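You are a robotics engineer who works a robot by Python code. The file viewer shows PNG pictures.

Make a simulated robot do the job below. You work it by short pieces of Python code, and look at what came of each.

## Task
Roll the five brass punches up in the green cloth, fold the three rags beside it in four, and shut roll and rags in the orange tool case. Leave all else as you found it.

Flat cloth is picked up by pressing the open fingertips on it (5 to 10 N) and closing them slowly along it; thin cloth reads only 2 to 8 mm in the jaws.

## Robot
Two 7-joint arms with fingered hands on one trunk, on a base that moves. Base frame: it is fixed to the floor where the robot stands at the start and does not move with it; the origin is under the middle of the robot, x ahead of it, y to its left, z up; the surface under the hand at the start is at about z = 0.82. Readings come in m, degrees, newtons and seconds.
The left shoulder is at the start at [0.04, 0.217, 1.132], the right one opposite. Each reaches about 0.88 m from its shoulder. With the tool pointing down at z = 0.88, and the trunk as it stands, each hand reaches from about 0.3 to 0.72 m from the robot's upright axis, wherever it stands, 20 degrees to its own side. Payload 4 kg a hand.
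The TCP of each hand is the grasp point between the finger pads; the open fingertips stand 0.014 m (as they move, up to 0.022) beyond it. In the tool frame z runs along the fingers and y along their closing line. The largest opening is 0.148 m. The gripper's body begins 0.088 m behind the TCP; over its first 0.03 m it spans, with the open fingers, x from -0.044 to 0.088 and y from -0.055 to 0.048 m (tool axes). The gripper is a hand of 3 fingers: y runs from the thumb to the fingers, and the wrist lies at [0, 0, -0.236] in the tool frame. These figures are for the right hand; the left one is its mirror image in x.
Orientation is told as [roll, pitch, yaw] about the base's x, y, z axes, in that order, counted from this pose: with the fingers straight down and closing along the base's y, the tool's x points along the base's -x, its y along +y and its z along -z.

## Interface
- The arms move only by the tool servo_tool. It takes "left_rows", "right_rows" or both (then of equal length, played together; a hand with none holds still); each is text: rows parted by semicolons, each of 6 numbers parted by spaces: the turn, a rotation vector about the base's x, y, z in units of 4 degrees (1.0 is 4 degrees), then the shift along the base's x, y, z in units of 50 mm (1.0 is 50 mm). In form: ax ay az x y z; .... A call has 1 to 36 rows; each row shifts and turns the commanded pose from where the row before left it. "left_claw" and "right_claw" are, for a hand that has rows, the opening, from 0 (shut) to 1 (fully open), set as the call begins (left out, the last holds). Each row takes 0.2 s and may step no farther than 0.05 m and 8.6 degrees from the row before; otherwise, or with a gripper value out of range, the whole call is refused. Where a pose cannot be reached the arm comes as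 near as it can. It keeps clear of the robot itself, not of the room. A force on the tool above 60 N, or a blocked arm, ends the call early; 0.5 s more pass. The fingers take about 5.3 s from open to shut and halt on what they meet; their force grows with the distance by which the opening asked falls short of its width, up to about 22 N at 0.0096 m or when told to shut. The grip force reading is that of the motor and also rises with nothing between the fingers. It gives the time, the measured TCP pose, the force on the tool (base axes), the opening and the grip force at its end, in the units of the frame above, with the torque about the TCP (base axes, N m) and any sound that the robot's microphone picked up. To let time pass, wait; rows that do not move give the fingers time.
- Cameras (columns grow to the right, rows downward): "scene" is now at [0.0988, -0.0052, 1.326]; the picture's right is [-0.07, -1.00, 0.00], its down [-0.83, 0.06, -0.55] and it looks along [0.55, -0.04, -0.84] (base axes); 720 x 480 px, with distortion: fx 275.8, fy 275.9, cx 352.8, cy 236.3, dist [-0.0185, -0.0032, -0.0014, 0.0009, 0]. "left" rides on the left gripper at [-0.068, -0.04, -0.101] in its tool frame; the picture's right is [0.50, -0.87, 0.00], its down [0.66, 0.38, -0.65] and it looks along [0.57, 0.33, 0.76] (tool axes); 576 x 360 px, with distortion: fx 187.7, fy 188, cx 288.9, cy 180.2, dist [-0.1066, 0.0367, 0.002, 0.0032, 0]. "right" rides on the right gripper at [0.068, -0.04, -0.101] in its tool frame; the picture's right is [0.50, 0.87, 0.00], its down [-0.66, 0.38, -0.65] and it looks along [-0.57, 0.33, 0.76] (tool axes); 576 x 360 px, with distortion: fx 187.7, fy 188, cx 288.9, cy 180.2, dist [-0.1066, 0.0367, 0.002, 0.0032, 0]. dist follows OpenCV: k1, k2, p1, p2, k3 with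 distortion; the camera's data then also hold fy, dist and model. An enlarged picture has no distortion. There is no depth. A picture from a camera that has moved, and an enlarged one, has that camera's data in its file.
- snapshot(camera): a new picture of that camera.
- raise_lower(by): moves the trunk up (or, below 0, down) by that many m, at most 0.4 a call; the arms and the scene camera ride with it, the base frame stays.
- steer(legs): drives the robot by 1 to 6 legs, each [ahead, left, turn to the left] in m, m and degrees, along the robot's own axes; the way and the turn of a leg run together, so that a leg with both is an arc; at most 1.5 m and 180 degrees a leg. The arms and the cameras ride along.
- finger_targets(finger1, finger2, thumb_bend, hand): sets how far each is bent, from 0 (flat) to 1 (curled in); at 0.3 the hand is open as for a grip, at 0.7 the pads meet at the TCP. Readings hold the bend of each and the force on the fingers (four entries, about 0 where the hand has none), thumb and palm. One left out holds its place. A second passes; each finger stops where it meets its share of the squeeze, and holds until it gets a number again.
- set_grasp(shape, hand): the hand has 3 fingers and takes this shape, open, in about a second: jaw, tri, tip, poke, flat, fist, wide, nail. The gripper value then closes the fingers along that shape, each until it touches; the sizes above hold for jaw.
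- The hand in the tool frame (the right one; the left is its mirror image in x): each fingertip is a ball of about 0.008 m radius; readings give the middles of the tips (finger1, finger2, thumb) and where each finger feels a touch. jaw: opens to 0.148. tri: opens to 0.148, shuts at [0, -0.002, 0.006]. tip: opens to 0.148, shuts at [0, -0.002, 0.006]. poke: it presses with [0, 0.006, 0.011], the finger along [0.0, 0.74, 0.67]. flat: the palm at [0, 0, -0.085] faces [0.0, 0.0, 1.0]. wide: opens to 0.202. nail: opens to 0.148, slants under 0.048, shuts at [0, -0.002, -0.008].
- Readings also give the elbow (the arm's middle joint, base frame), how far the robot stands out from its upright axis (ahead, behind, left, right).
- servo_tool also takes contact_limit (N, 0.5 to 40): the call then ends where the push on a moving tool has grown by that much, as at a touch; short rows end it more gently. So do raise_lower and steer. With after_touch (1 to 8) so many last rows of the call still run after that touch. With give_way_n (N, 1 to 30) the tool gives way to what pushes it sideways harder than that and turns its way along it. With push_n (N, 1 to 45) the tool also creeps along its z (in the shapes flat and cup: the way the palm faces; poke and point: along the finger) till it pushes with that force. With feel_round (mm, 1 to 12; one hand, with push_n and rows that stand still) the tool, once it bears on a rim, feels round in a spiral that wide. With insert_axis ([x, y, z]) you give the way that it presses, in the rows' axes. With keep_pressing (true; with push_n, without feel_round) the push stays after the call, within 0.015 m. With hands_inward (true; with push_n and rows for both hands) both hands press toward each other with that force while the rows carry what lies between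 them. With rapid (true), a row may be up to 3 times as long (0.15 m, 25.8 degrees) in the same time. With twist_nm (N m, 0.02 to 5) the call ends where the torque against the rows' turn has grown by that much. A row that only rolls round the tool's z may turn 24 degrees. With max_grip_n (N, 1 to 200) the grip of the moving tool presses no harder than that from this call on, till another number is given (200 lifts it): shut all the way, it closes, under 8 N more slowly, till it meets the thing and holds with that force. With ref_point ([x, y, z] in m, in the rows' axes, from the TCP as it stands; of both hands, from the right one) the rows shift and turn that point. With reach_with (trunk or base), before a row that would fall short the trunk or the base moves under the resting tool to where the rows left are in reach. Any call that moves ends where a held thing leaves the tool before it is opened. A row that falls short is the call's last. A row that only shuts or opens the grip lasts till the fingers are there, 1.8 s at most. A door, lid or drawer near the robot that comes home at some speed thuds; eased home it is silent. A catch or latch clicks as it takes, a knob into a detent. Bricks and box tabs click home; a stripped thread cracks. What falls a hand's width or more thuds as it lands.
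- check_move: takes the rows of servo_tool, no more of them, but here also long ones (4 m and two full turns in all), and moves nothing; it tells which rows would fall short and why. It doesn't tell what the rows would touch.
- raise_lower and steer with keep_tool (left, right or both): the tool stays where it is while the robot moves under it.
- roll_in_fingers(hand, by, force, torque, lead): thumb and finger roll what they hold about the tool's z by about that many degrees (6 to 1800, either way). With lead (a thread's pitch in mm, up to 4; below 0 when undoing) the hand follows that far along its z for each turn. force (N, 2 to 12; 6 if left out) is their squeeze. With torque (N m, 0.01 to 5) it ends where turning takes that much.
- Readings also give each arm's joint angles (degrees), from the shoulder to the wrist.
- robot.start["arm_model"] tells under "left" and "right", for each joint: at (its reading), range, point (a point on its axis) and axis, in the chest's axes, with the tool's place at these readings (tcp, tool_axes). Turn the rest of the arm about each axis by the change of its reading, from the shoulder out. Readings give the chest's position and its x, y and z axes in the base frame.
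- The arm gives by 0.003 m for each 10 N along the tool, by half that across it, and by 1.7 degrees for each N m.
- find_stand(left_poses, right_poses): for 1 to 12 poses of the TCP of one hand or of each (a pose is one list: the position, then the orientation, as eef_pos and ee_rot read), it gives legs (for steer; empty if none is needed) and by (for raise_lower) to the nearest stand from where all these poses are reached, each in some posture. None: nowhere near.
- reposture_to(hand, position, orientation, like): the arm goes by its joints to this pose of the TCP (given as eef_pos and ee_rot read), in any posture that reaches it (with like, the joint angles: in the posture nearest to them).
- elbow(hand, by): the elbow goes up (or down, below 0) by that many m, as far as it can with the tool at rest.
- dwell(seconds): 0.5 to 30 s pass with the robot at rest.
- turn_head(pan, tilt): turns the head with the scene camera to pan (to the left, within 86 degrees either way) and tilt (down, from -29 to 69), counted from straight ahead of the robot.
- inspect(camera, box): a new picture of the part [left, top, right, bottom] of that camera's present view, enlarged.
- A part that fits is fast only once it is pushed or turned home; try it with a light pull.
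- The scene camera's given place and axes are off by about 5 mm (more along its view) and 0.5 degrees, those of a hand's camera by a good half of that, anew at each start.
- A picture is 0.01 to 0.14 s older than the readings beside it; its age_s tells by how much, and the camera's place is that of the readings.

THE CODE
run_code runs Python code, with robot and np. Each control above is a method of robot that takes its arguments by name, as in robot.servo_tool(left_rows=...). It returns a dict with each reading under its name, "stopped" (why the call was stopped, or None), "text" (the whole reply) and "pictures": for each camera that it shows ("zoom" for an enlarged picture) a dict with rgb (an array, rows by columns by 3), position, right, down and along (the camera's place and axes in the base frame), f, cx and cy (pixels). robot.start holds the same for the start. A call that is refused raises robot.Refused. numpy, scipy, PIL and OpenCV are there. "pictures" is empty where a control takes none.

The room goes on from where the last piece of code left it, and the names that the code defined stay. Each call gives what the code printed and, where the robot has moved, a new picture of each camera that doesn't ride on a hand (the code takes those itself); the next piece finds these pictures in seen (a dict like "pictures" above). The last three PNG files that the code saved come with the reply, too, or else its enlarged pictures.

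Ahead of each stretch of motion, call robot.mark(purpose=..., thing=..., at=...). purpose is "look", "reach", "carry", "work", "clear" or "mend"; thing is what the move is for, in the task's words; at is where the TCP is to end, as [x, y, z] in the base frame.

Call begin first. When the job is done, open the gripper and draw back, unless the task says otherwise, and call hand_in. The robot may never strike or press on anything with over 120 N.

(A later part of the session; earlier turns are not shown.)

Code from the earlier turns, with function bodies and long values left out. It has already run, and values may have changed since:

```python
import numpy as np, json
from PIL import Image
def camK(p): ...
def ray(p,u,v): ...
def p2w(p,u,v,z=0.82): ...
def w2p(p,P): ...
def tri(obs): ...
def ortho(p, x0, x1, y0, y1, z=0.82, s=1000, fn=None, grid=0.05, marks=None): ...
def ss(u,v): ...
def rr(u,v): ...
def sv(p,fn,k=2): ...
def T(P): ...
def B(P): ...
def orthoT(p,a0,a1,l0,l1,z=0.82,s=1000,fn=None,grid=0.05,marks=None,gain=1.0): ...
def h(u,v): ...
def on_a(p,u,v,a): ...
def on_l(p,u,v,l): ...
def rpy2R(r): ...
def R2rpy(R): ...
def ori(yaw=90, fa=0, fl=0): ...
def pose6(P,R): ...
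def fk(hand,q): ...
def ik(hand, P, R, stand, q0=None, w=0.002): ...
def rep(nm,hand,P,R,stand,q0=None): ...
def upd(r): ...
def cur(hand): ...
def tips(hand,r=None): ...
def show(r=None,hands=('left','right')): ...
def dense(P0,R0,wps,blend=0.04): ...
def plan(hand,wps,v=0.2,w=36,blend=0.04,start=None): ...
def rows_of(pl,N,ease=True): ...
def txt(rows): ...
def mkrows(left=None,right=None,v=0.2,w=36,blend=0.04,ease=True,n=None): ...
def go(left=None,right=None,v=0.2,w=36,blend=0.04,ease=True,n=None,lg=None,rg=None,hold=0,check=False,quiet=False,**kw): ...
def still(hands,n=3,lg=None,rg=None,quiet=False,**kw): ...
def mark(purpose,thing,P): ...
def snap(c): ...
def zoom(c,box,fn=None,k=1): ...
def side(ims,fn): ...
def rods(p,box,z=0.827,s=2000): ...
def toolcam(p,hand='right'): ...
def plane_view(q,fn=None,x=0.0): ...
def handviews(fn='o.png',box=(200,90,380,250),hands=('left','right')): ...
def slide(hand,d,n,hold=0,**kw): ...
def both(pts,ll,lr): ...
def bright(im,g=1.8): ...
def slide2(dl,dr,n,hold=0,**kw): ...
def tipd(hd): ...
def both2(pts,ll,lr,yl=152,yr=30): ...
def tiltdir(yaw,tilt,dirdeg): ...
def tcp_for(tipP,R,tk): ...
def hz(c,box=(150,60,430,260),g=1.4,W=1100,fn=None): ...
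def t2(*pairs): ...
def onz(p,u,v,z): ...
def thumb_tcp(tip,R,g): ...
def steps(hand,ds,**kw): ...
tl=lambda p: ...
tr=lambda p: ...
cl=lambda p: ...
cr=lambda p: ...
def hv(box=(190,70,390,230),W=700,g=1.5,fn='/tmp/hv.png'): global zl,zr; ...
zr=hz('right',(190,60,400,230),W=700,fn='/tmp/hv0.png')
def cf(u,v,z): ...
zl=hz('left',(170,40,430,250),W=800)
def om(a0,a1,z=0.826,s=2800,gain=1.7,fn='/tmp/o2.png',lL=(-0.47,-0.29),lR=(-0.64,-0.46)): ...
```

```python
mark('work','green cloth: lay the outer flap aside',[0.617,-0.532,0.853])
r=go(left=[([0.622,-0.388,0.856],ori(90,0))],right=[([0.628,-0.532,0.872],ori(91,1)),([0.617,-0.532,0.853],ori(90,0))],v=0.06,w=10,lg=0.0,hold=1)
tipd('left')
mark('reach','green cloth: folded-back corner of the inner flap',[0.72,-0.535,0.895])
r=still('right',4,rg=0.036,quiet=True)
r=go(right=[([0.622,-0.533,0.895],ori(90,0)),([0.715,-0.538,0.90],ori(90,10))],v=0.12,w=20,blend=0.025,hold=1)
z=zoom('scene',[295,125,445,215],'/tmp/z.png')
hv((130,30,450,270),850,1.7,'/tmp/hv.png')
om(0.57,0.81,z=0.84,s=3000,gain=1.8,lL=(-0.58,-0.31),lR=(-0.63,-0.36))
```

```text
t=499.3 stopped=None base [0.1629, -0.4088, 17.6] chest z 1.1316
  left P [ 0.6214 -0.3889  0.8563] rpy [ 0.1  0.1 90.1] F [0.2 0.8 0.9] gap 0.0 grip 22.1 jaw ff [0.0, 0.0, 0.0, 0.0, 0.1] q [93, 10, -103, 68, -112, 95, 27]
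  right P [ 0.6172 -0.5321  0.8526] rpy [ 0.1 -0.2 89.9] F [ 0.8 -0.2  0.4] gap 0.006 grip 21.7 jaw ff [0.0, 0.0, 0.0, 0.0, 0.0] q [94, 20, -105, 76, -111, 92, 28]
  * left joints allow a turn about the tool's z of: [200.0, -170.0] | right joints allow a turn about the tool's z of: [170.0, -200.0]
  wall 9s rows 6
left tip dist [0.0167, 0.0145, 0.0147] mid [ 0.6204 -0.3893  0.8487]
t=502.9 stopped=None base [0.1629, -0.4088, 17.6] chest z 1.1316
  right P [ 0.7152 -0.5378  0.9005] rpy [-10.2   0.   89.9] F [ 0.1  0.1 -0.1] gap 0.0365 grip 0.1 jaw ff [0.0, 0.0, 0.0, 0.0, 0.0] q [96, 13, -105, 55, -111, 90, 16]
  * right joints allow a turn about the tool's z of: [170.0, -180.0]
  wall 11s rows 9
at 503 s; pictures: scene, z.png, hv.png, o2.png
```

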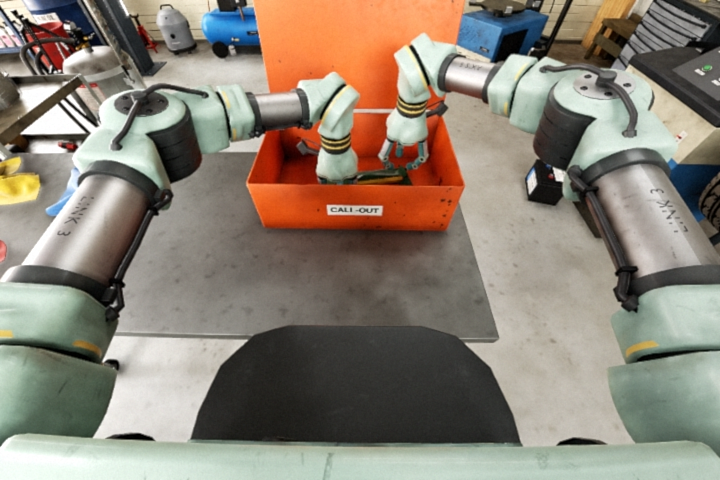

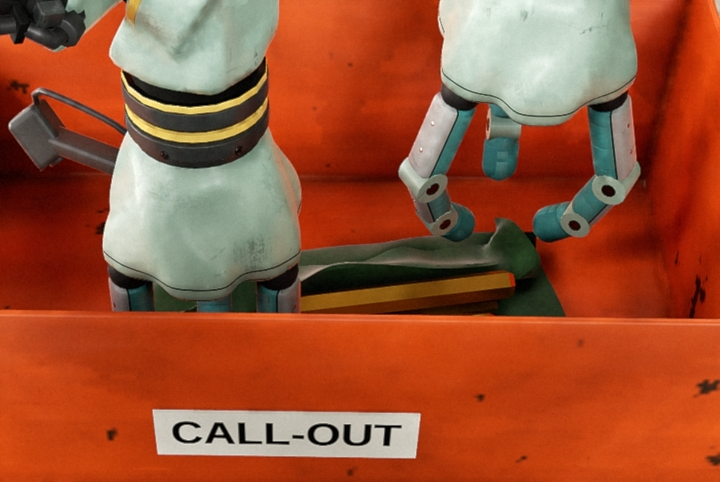

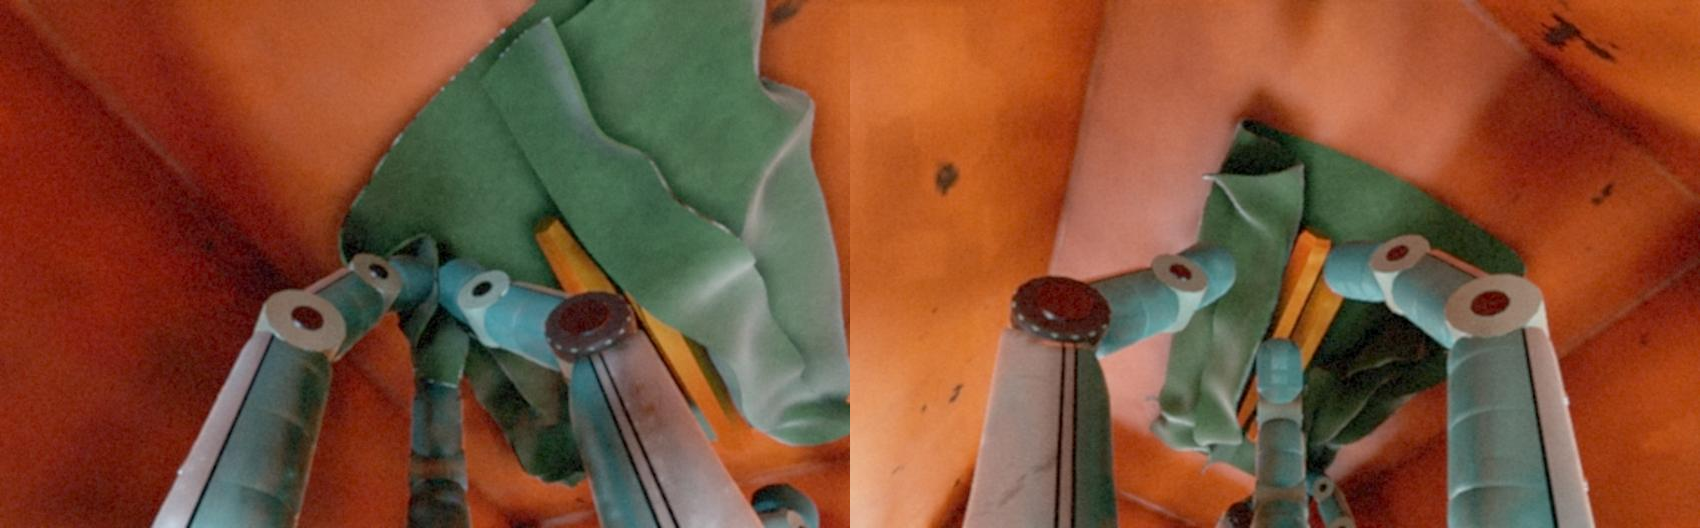

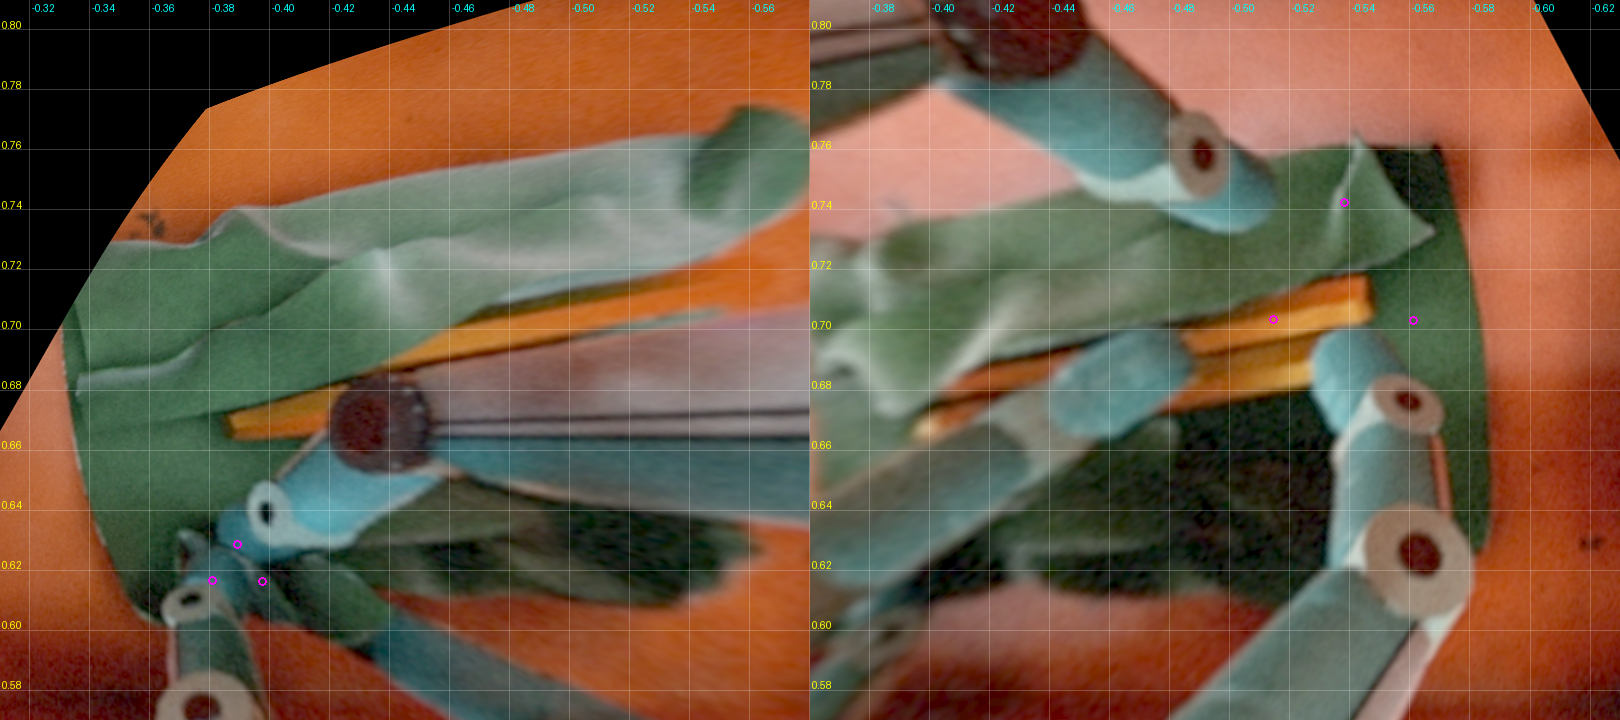

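```python
print(zl['rgb'].shape,zr['rgb'].shape,z['rgb'].shape)
k=zr['rgb'].shape[1]/850
print('tip',t2((z,(497,218)),(zr,(355*k,175*k))))
print('corner2',t2((z,(537,255)),(zr,(453*k,166*k))))
print('punch end',t2((z,(511,273)),(zr,(468*k,237*k))))
print('hem base',t2((z,(487,252)),(zr,(415*k,226*k))))
p=zoom('right',[250,70,370,170],'/tmp/zr.png')
z2=zoom('scene',[370,155,430,195],'/tmp/z2.png')
```

```text
(358, 576, 3) (358, 576, 3) (482, 720, 3)
tip (array([ 0.8069, -0.5481,  0.8323]), [0.0177, 0.0177])
corner2 (array([ 0.7847, -0.5666,  0.8228]), [0.0214, 0.0214])
punch end (array([ 0.774 , -0.5502,  0.8197]), [0.0224, 0.0224])
hem base (array([ 0.7916, -0.5406,  0.8194]), [0.0192, 0.0192])
at 503 s; pictures: zr.png, z2.png
```

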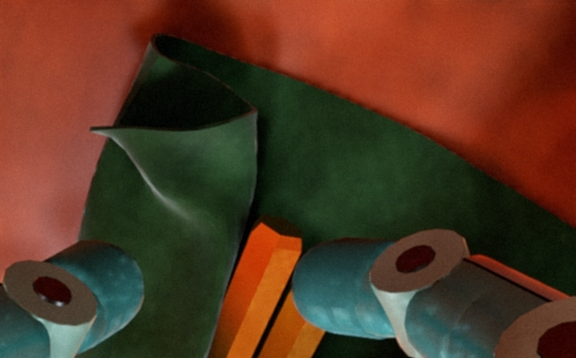

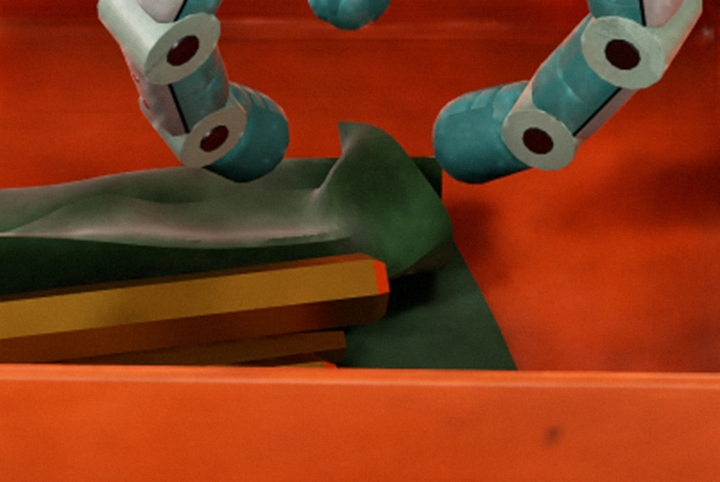

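```python
print(zr.get('k'),p.get('k'),z2.get('k'))
print('tip',t2((z2,(340,122)),(p,(91,129))))
print('corner2',t2((z2,(452,240)),(p,(256,111))))
print('punch end',t2((z2,(379,261)),(p,(262,222))))
print('hem base',t2((z2,(330,215)),(p,(170,208))))
print('far fold end',t2((z2,(441,157)),(p,(158,36))))
```

```text
1.4756944444444444 None None
tip (array([ 0.7624, -0.5491,  0.8525]), [0.0032, 0.0032])
corner2 (array([ 0.731 , -0.5721,  0.8437]), [0.0035, 0.0035])
punch end (array([ 0.7156, -0.5528,  0.8511]), [0.0039, 0.0039])
hem base (array([ 0.7363, -0.5432,  0.8484]), [0.0054, 0.0054])
far fold end (array([ 0.7588, -0.5731,  0.8447]), [0.0029, 0.0029])
at 503 s; pictures: none, as the robot has not moved
```

```python
def sh(pp,d):
    q=dict(pp); q['position']=np.array(pp['position'])+B(np.array(d,float)); return q
for d in ([0,0.005,0],[0,0.008,0],[0,0.010,0]):
    zz=sh(z2,d); print(d)
    print(' tip',t2((zz,(340,122)),(p,(91,129))))
    print(' corner2',t2((zz,(452,240)),(p,(256,111))))
    print(' punch end',t2((zz,(379,261)),(p,(262,222))))
    print(' far fold end',t2((zz,(441,157)),(p,(158,36))))
print(tips('right'))
for P in tips('right'):
    v=B(P)-np.array(z2['position']); print([round(z2['cx']+z2['f']*(v@np.array(z2['right']))/(v@np.array(z2['along']))),round(z2['cy']+z2['f']*(v@np.array(z2['down']))/(v@np.array(z2['along'])))])
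```

```text
[0, 0.005, 0]
 tip (array([ 0.7639, -0.5462,  0.8498]), [0.0012, 0.0012])
 corner2 (array([ 0.7318, -0.5695,  0.8419]), [0.0013, 0.0013])
 punch end (array([ 0.7162, -0.5501,  0.8492]), [0.0018, 0.0018])
 far fold end (array([ 0.7601, -0.5706,  0.8424]), [0.0007, 0.0007])
[0, 0.008, 0]
 tip (array([ 0.7648, -0.5444,  0.8482]), [0.0, 0.0])
 corner2 (array([ 0.7322, -0.568 ,  0.8408]), [0.0001, 0.0001])
 punch end (array([ 0.7165, -0.5484,  0.8481]), [0.0004, 0.0004])
 far fold end (array([ 0.7609, -0.5691,  0.8411]), [0.0007, 0.0007])
[0, 0.01, 0]
 tip (array([ 0.7654, -0.5433,  0.8471]), [0.0008, 0.0008])
 corner2 (array([ 0.7326, -0.5669,  0.8401]), [0.001, 0.001])
 punch end (array([ 0.7168, -0.5473,  0.8474]), [0.0004, 0.0004])
 far fold end (array([ 0.7614, -0.568 ,  0.8402]), [0.0016, 0.0016])
[[ 0.7031 -0.5611  0.8916]
 [ 0.7034 -0.5145  0.8919]
 [ 0.7425 -0.5382  0.8994]]
[435, 140]
[212, 137]
[314, -7]
at 503 s; pictures: none, as the robot has not moved
```

```python
p=hz('right',(230,110,370,250),g=2.2,W=900,fn='/tmp/a.jpg')
q=hz('left',(300,90,470,250),g=1.7,W=900,fn='/tmp/b.jpg')
side([Image.open('/tmp/a.jpg'),Image.open('/tmp/b.jpg')],'/tmp/hv.png')
z2=zoom('scene',[345,158,420,192],'/tmp/z2.png')
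print(p['k'],q['k'])
```

```text
1.5625 1.5625
at 503 s; pictures: hv.png, z2.png
```

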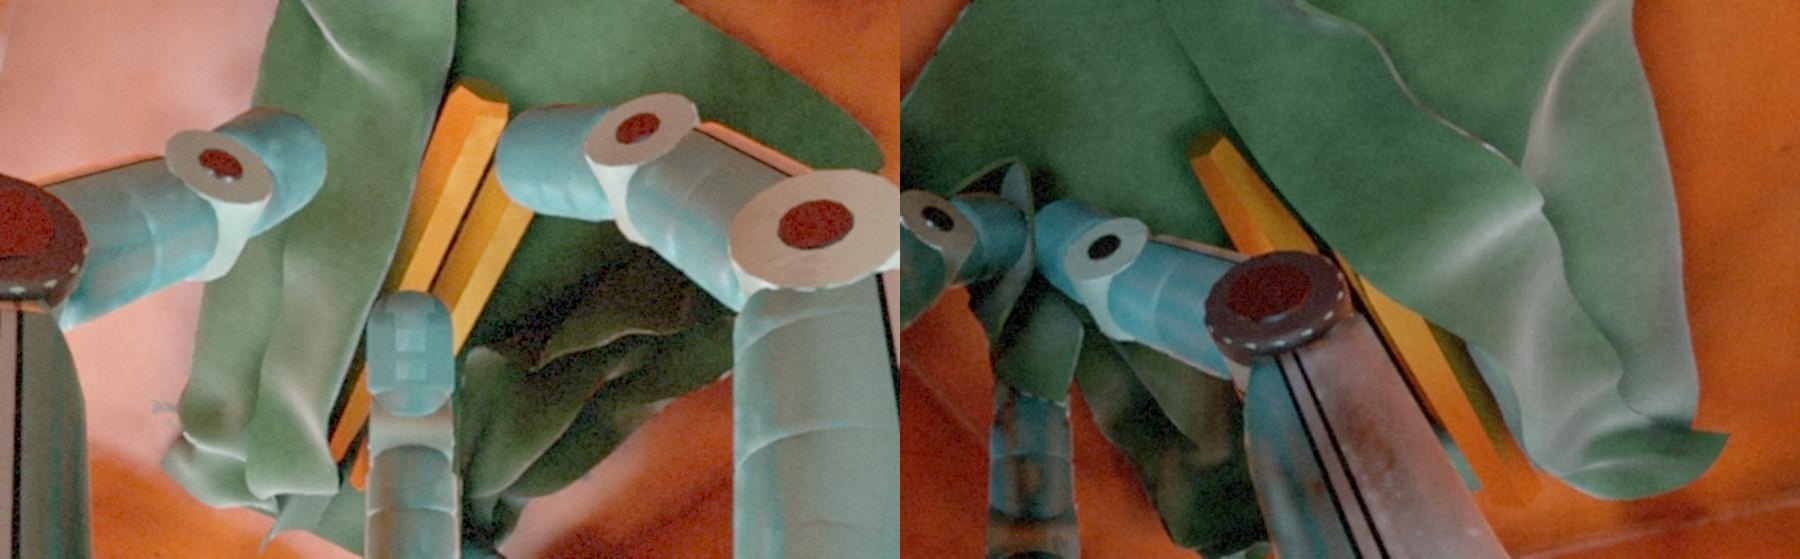

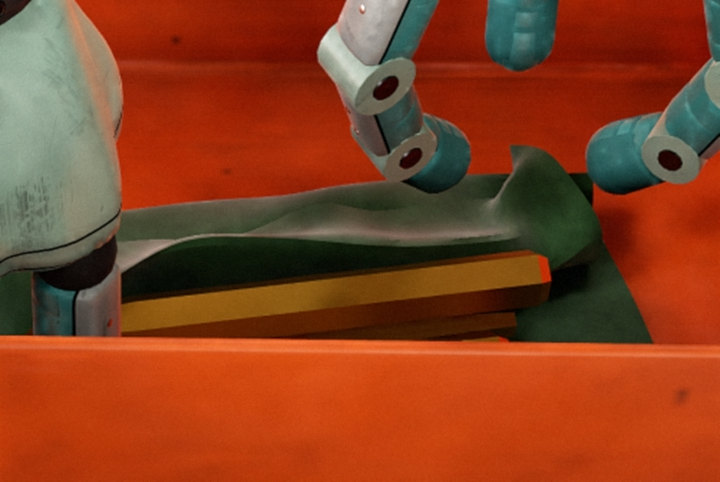

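```python
zz=sh(z2,[0,0.008,0])
print('peak1',t2((q,(642,205)),(p,(266,368))))
print('peak2',t2((q,(720,378)),(p,(284,262))), t2((q,(720,378)),(zz,(335,200))))
print('tip',t2((q,(830,433)),(zz,(512,146))))
print('fold',t2((q,(570,345)),(zz,(225,236))))
print('thin end',t2((q,(305,140)),(p,(335,455))),t2((q,(305,140)),(p,(358,487))))
for nm,uv in [('fold R',(425,150)),('fold M',(385,270)),('edge',(300,200)),('edge',(283,290))]:
    print(nm,[onz(p,*uv,zq).round(3) for zq in (0.845,0.852)])
```

```text
peak1 (array([ 0.721 , -0.4331,  0.8444]), [0.0034, 0.0034])
peak2 (array([ 0.7321, -0.4846,  0.8562]), [0.0015, 0.0015]) (array([ 0.7367, -0.4919,  0.8513]), [0.0005, 0.0005])
tip (array([ 0.7701, -0.5455,  0.8447]), [0.0007, 0.0007])
fold (array([ 0.7065, -0.4583,  0.8576]), [0.0042, 0.0042])
thin end (array([ 0.6721, -0.3924,  0.8267]), [0.0036, 0.0036]) (array([ 0.6657, -0.39  ,  0.8341]), [0.0026, 0.0026])
fold R [array([ 0.715, -0.528,  0.845]), array([ 0.716, -0.532,  0.852])]
fold M [array([ 0.706, -0.491,  0.845]), array([ 0.707, -0.496,  0.852])]
edge [array([ 0.735, -0.497,  0.845]), array([ 0.735, -0.502,  0.852])]
edge [array([ 0.726, -0.467,  0.845]), array([ 0.727, -0.473,  0.852])]
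at 503 s; pictures: none, as the robot has not moved
```

```python
go(right=[([0.726,-0.487,0.855],ori(90,7))],check=True)
mark('reach','green cloth: folded-back edge of the inner flap',[0.726,-0.487,0.86])
r=go(left=[([0.620,-0.354,0.860],ori(90,0))],right=[([0.723,-0.495,0.885],ori(90,8)),([0.725,-0.487,0.871],ori(90,7))],v=0.08,w=10,rg=0.03,quiet=True)
r=slide('right',[0,0,-0.018],9,contact_limit=3)
print(tips('right'))
hv((130,30,450,270),850,1.7,'/tmp/hv.png')
z2=zoom('scene',[335,150,420,192],'/tmp/z2.png')
```

```text
check 3 every row is in reach
right fingertips at the last pose, as now bent (base frame): [[0.831, -0.282, 0.847], [0.818, -0.238, 0.847], [0.862, -0.249, 0.852]]
t=506.9 stopped=stopped in row 8 (right hand): the force on the tool changed by as much as was asked; the commanded pose now lies on the row's line, as far along as the tool got base [0.1629, -0.4088, 17.6] chest z 1.1316
  right P [ 0.727  -0.4859  0.8588] rpy [-6.9  0.  89.9] F [0.3 0.  0.7] gap 0.03 grip 0.1 jaw ff [0.0, 0.1, 0.0, 0.0, 0.0] q [90, -2, -105, 31, -108, 91, 6]
  * right joints allow a turn about the tool's z of: [170.0, -170.0] | stopped in row 8 (right hand): the force on the tool changed by as much as was asked; the commanded pose now lies on the row's line, as far along as the tool got
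[[ 0.7159 -0.506   0.8513]
 [ 0.7174 -0.4665  0.8523]
 [ 0.7511 -0.4859  0.8559]]
at 507 s; pictures: scene, hv.png, z2.png
```

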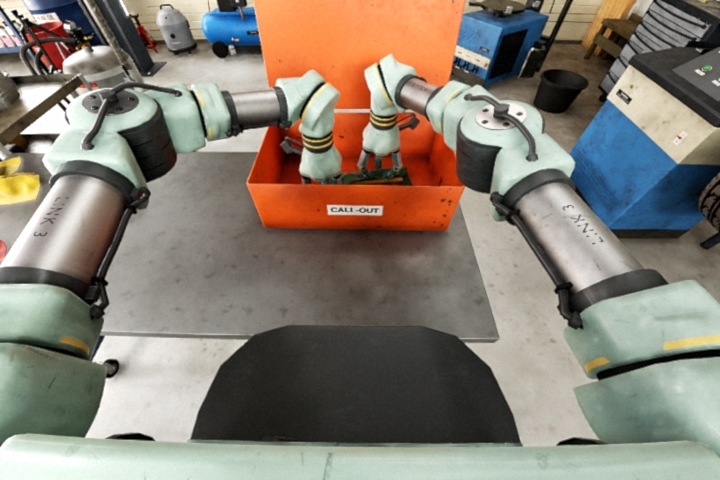

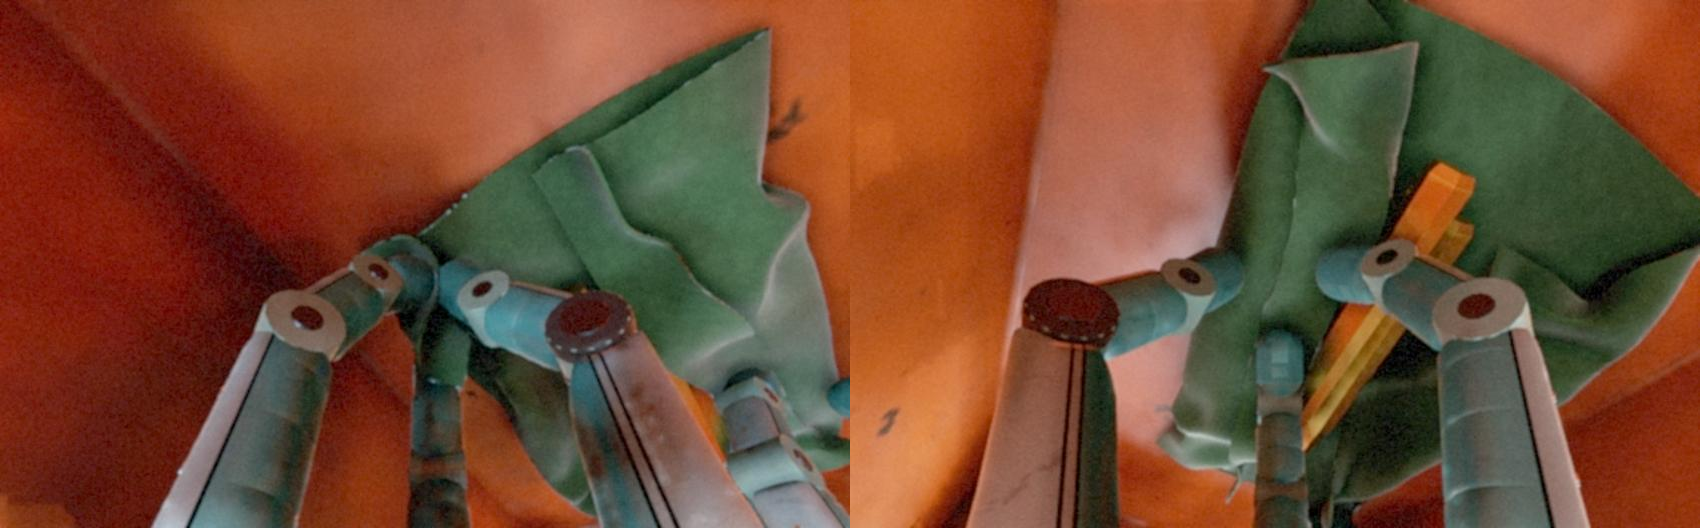

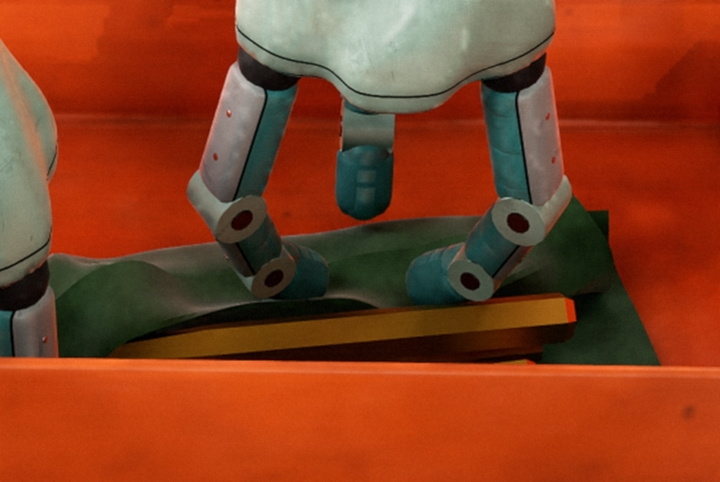

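```python
mark('work','green cloth: pinch the folded-back edge',[0.729,-0.486,0.857])
r=slide('right',[0.002,0,-0.002],4,hold=3,right_claw=0,push_n=2.5)
tipd('right'); print(tips('right'))
hv((130,30,450,270),850,1.7,'/tmp/hv.png')
z2=zoom('scene',[335,150,420,192],'/tmp/z2.png')
```

```text
t=510.5 stopped=None base [0.1629, -0.4088, 17.6] chest z 1.1316
  right P [ 0.7284 -0.4855  0.8592] rpy [-6.9  0.1 89.9] F [ 0.  -0.5  2.5] gap 0.0 grip 22.3 jaw ff [0.1, 0.1, 0.0, 0.0, 0.0] q [90, -2, -105, 28, -108, 92, 4]
  * right joints allow a turn about the tool's z of: [170.0, -170.0]
right tip dist [0.0135, 0.0121, 0.012] mid [ 0.7281 -0.4854  0.8526]
[[ 0.7248 -0.492   0.852 ]
 [ 0.7249 -0.4786  0.8532]
 [ 0.7348 -0.4854  0.8526]]
at 511 s; pictures: scene, hv.png, z2.png
```

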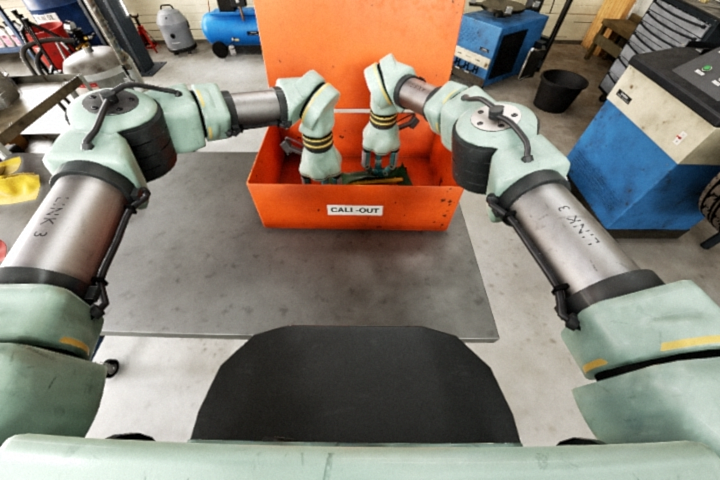

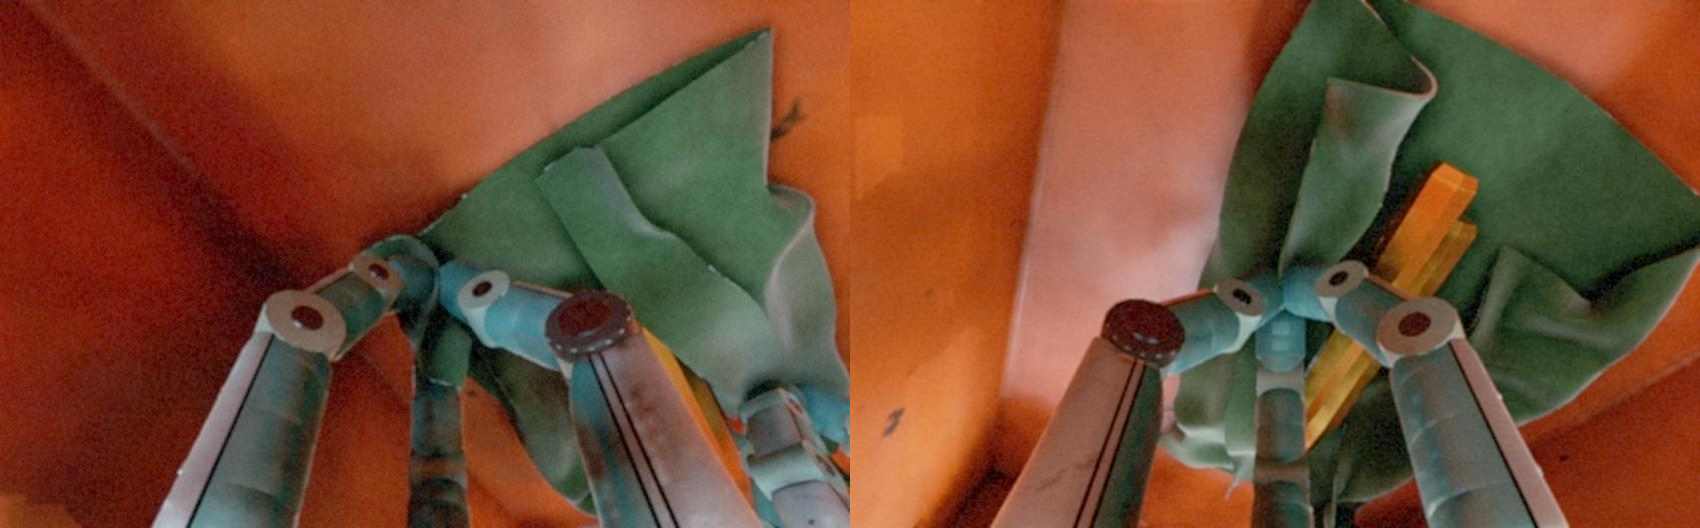

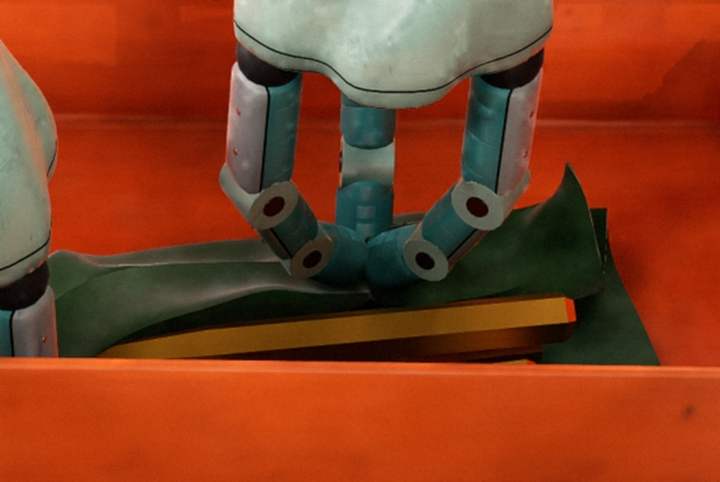

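```python
mark('work','green cloth: draw the inner flap over the punches',[0.668,-0.492,0.868])
r=go(right=[([0.722,-0.486,0.876],ori(90,7)),([0.695,-0.490,0.878],ori(90,4)),([0.668,-0.492,0.868],ori(90,2))],v=0.06,w=10,blend=0.015,hold=1)
tipd('right')
hv((130,30,450,270),850,1.7,'/tmp/hv.png')
om(0.57,0.81,z=0.84,s=3000,gain=1.8,lL=(-0.58,-0.31),lR=(-0.63,-0.36))
z2=zoom('scene',[335,150,420,192],'/tmp/z2.png')
```

```text
t=512.9 stopped=None base [0.1629, -0.4088, 17.6] chest z 1.1316
  right P [ 0.6664 -0.4931  0.8671] rpy [-1.9 -0.1 90. ] F [ 1.5 -0.2  0.4] gap 0.0 grip 21.8 jaw ff [0.0, 0.0, 0.0, 0.0, 0.1] q [94, 9, -105, 57, -108, 94, 19]
  * right joints allow a turn about the tool's z of: [160.0, -190.0]
  wall 11s rows 9
right tip dist [0.0135, 0.0121, 0.012] mid [ 0.6656 -0.4929  0.8606]
at 513 s; pictures: scene, hv.png, o2.png, z2.png
```

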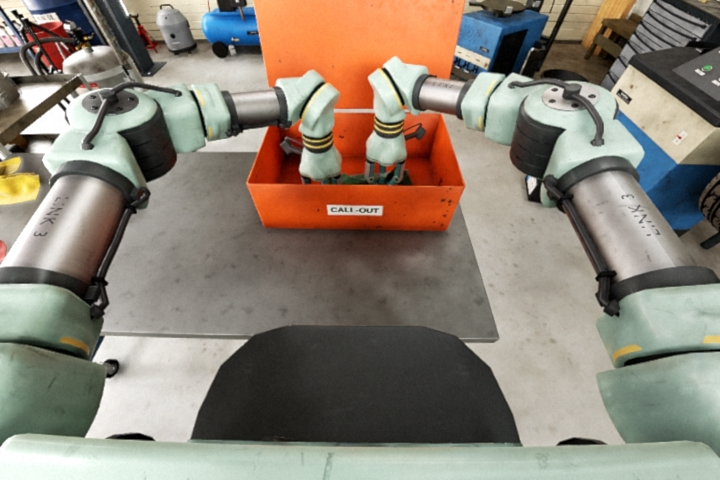

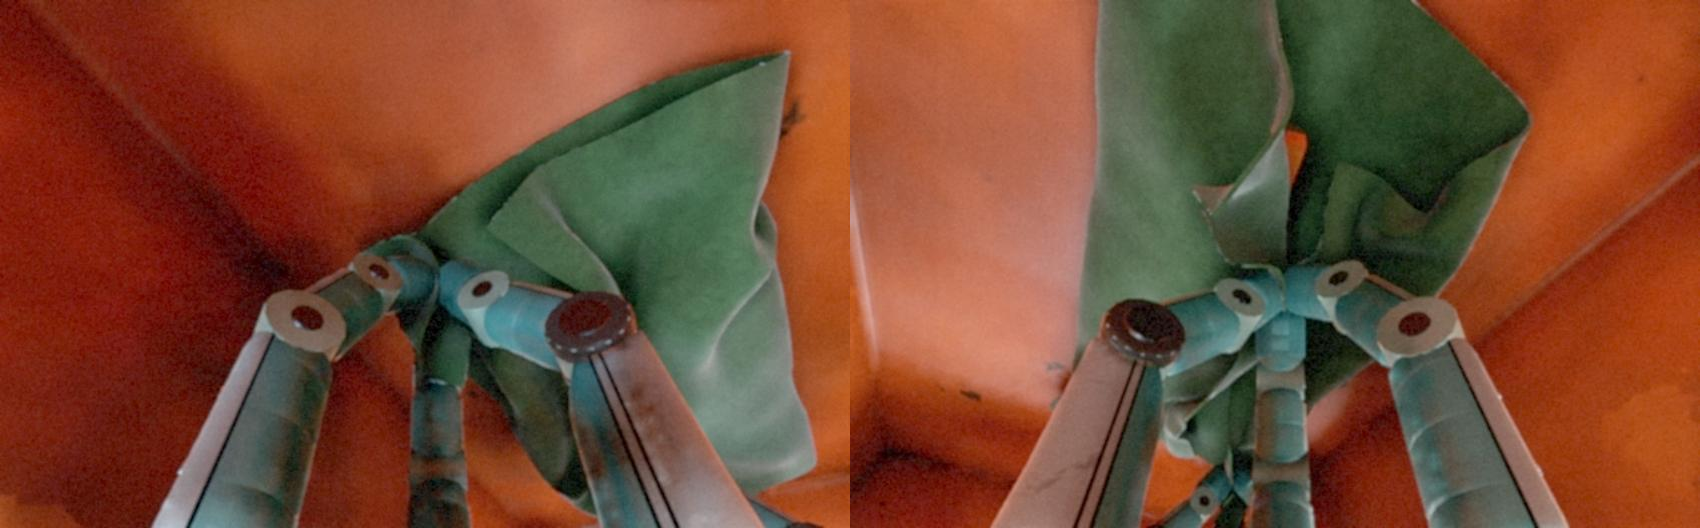

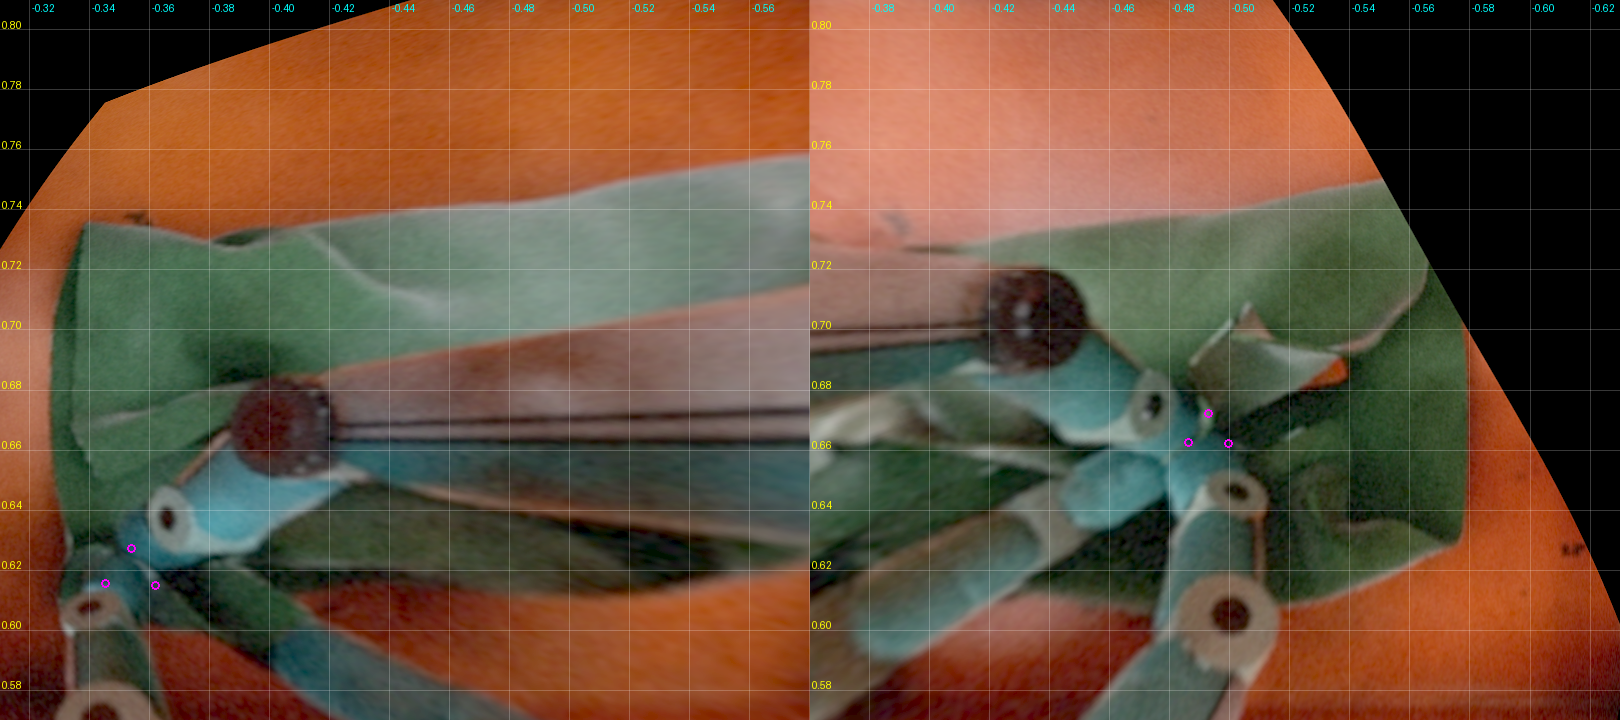

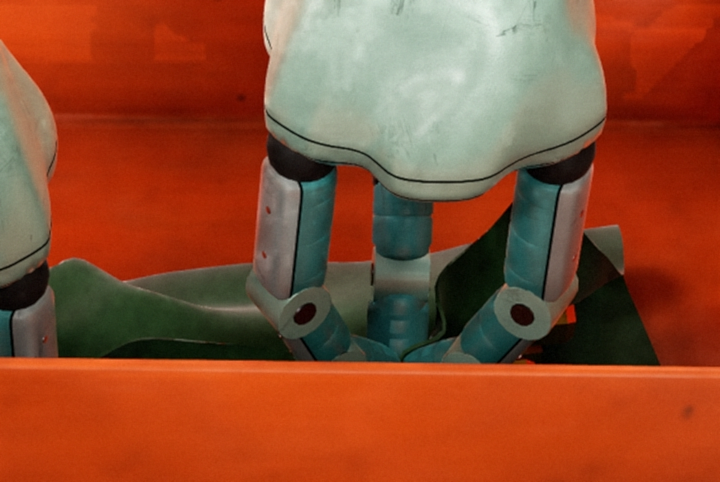

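```python
mark('work','green cloth: lay the inner flap down the near side',[0.652,-0.503,0.853])
r=go(right=[([0.658,-0.499,0.861],ori(90,1)),([0.652,-0.503,0.853],ori(90,0))],v=0.04,w=10,n=3,quiet=True)
mark('clear','green cloth',[0.625,-0.53,0.885])
r=still('right',2,rg=0.013,quiet=True)
r=go(right=[([0.632,-0.508,0.856],ori(90,0)),([0.622,-0.525,0.885],ori(90,0))],v=0.07,w=10,blend=0.015,hold=1)
hv((130,30,450,270),850,1.7,'/tmp/hv.png')
om(0.57,0.81,z=0.835,s=3000,gain=1.9,lL=(-0.58,-0.31),lR=(-0.63,-0.36))
z2=zoom('scene',[335,150,420,192],'/tmp/z2.png')
```

```text
t=517.4 stopped=None base [0.1629, -0.4088, 17.6] chest z 1.1316
  right P [ 0.6217 -0.5248  0.8853] rpy [ 0.3  0.  90. ] F [ 0.4  0.1 -0.6] gap 0.0138 grip 0.0 jaw ff [0.1, 0.0, 0.1, 0.0, 0.0] q [97, 18, -105, 74, -109, 96, 26]
  * right joints allow a turn about the tool's z of: [170.0, -190.0]
  wall 7s rows 6
at 517 s; pictures: scene, hv.png, o2.png, z2.png
```

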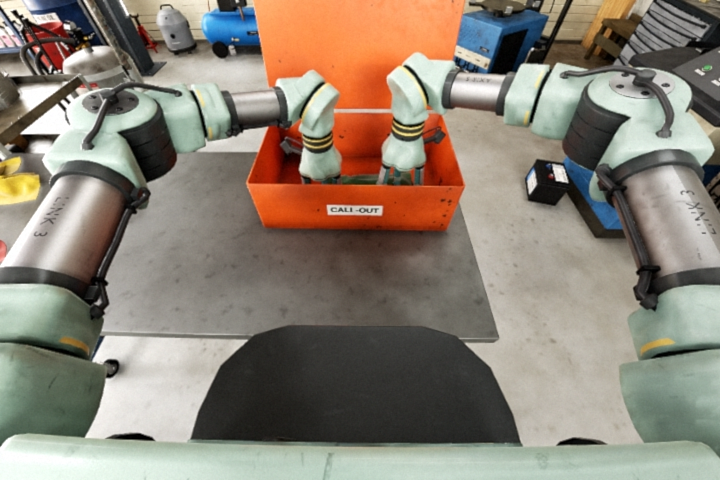

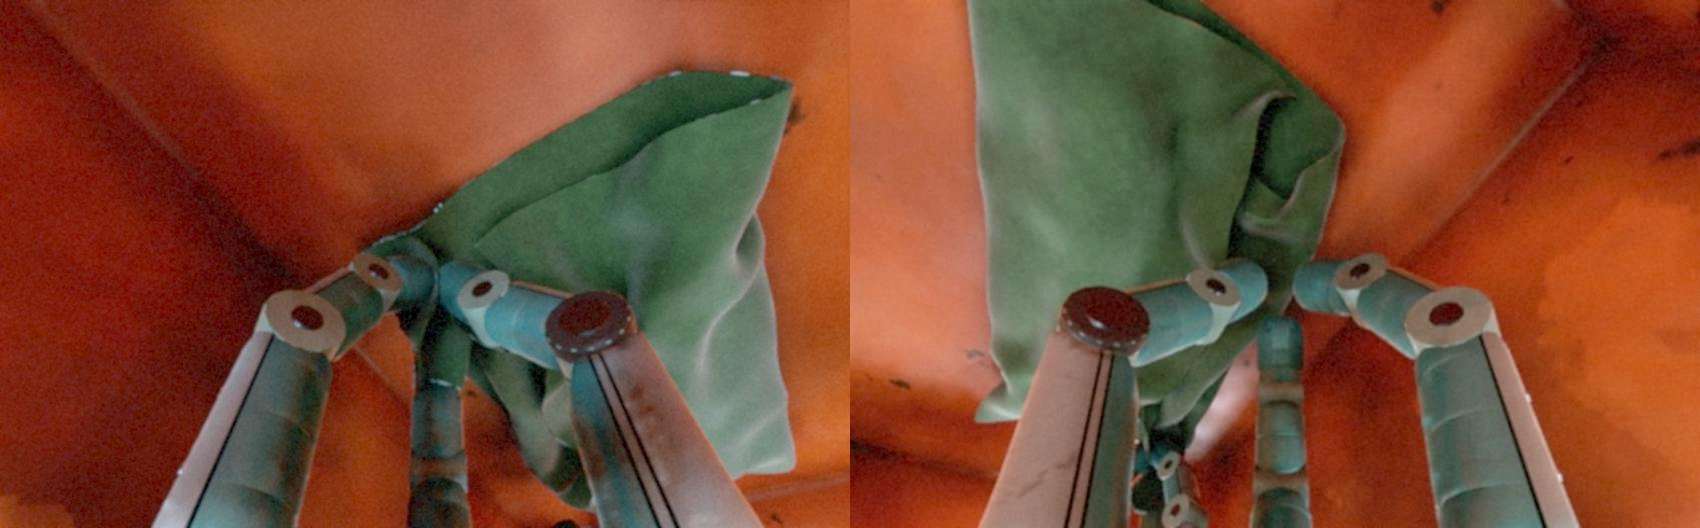

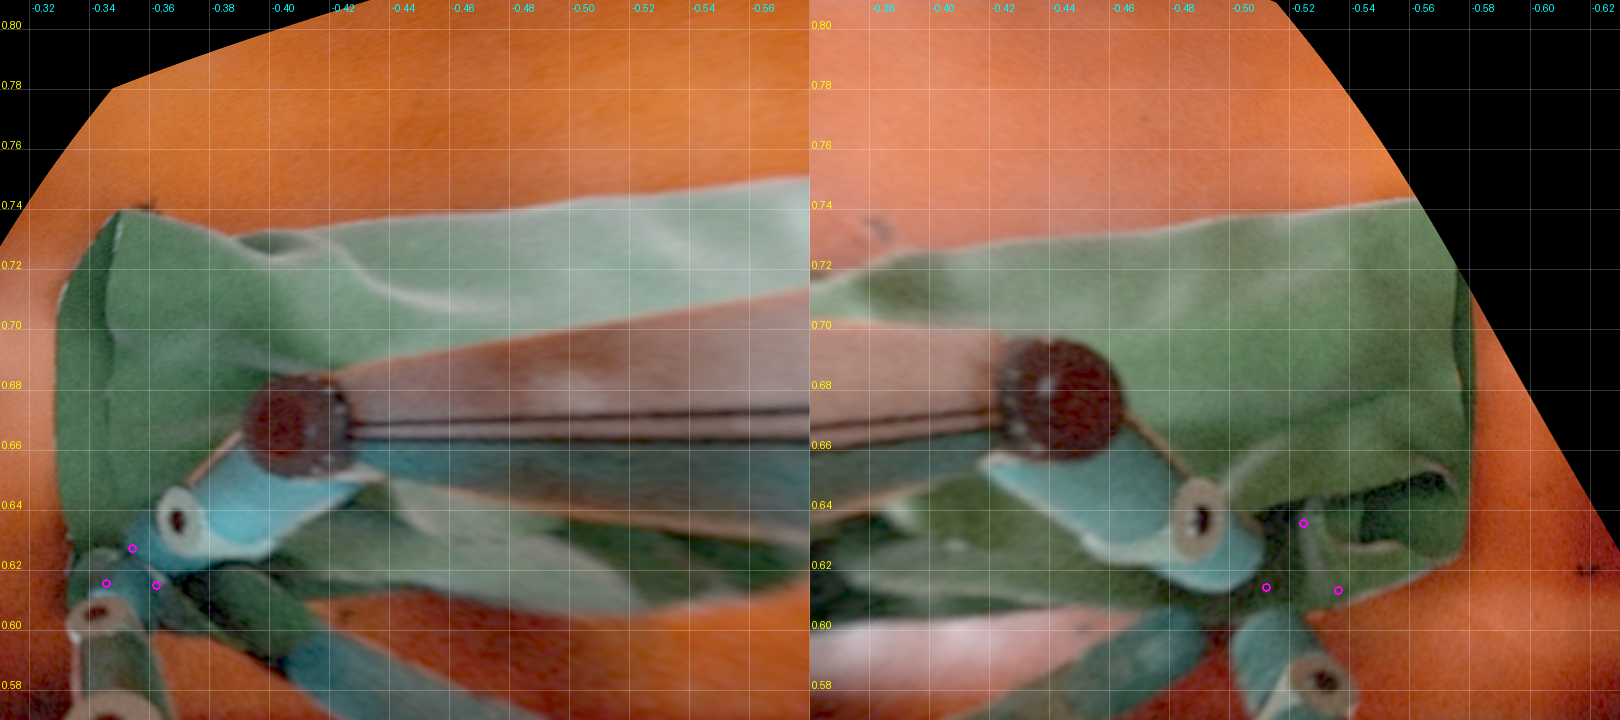

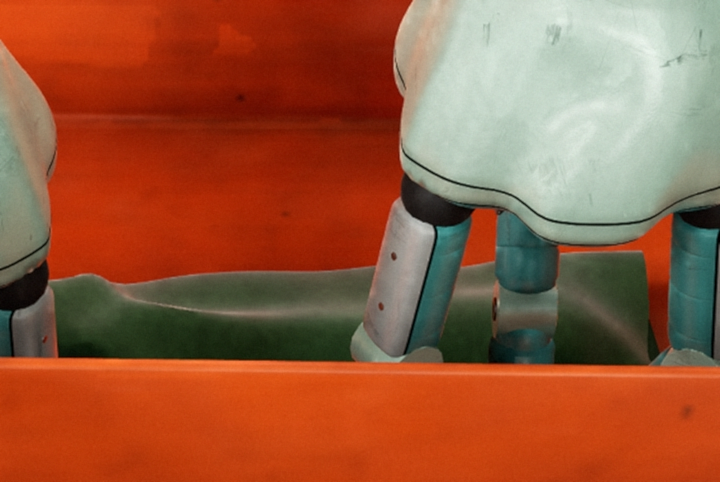

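```python
p=hz('right',(235,50,355,170),g=2.4,W=800,fn='/tmp/a.jpg')
q=hz('left',(280,150,420,290),g=2.2,W=800,fn='/tmp/b.jpg')
side([Image.open('/tmp/a.jpg'),Image.open('/tmp/b.jpg')],'/tmp/hv.png')
o=orthoT(snap('right'),0.58,0.70,-0.60,-0.46,z=0.83,s=6000,grid=0.01,gain=2.4,marks=tips('right'),fn='/tmp/o.png')
```

```text
at 517 s; pictures: hv.png, o.png
```

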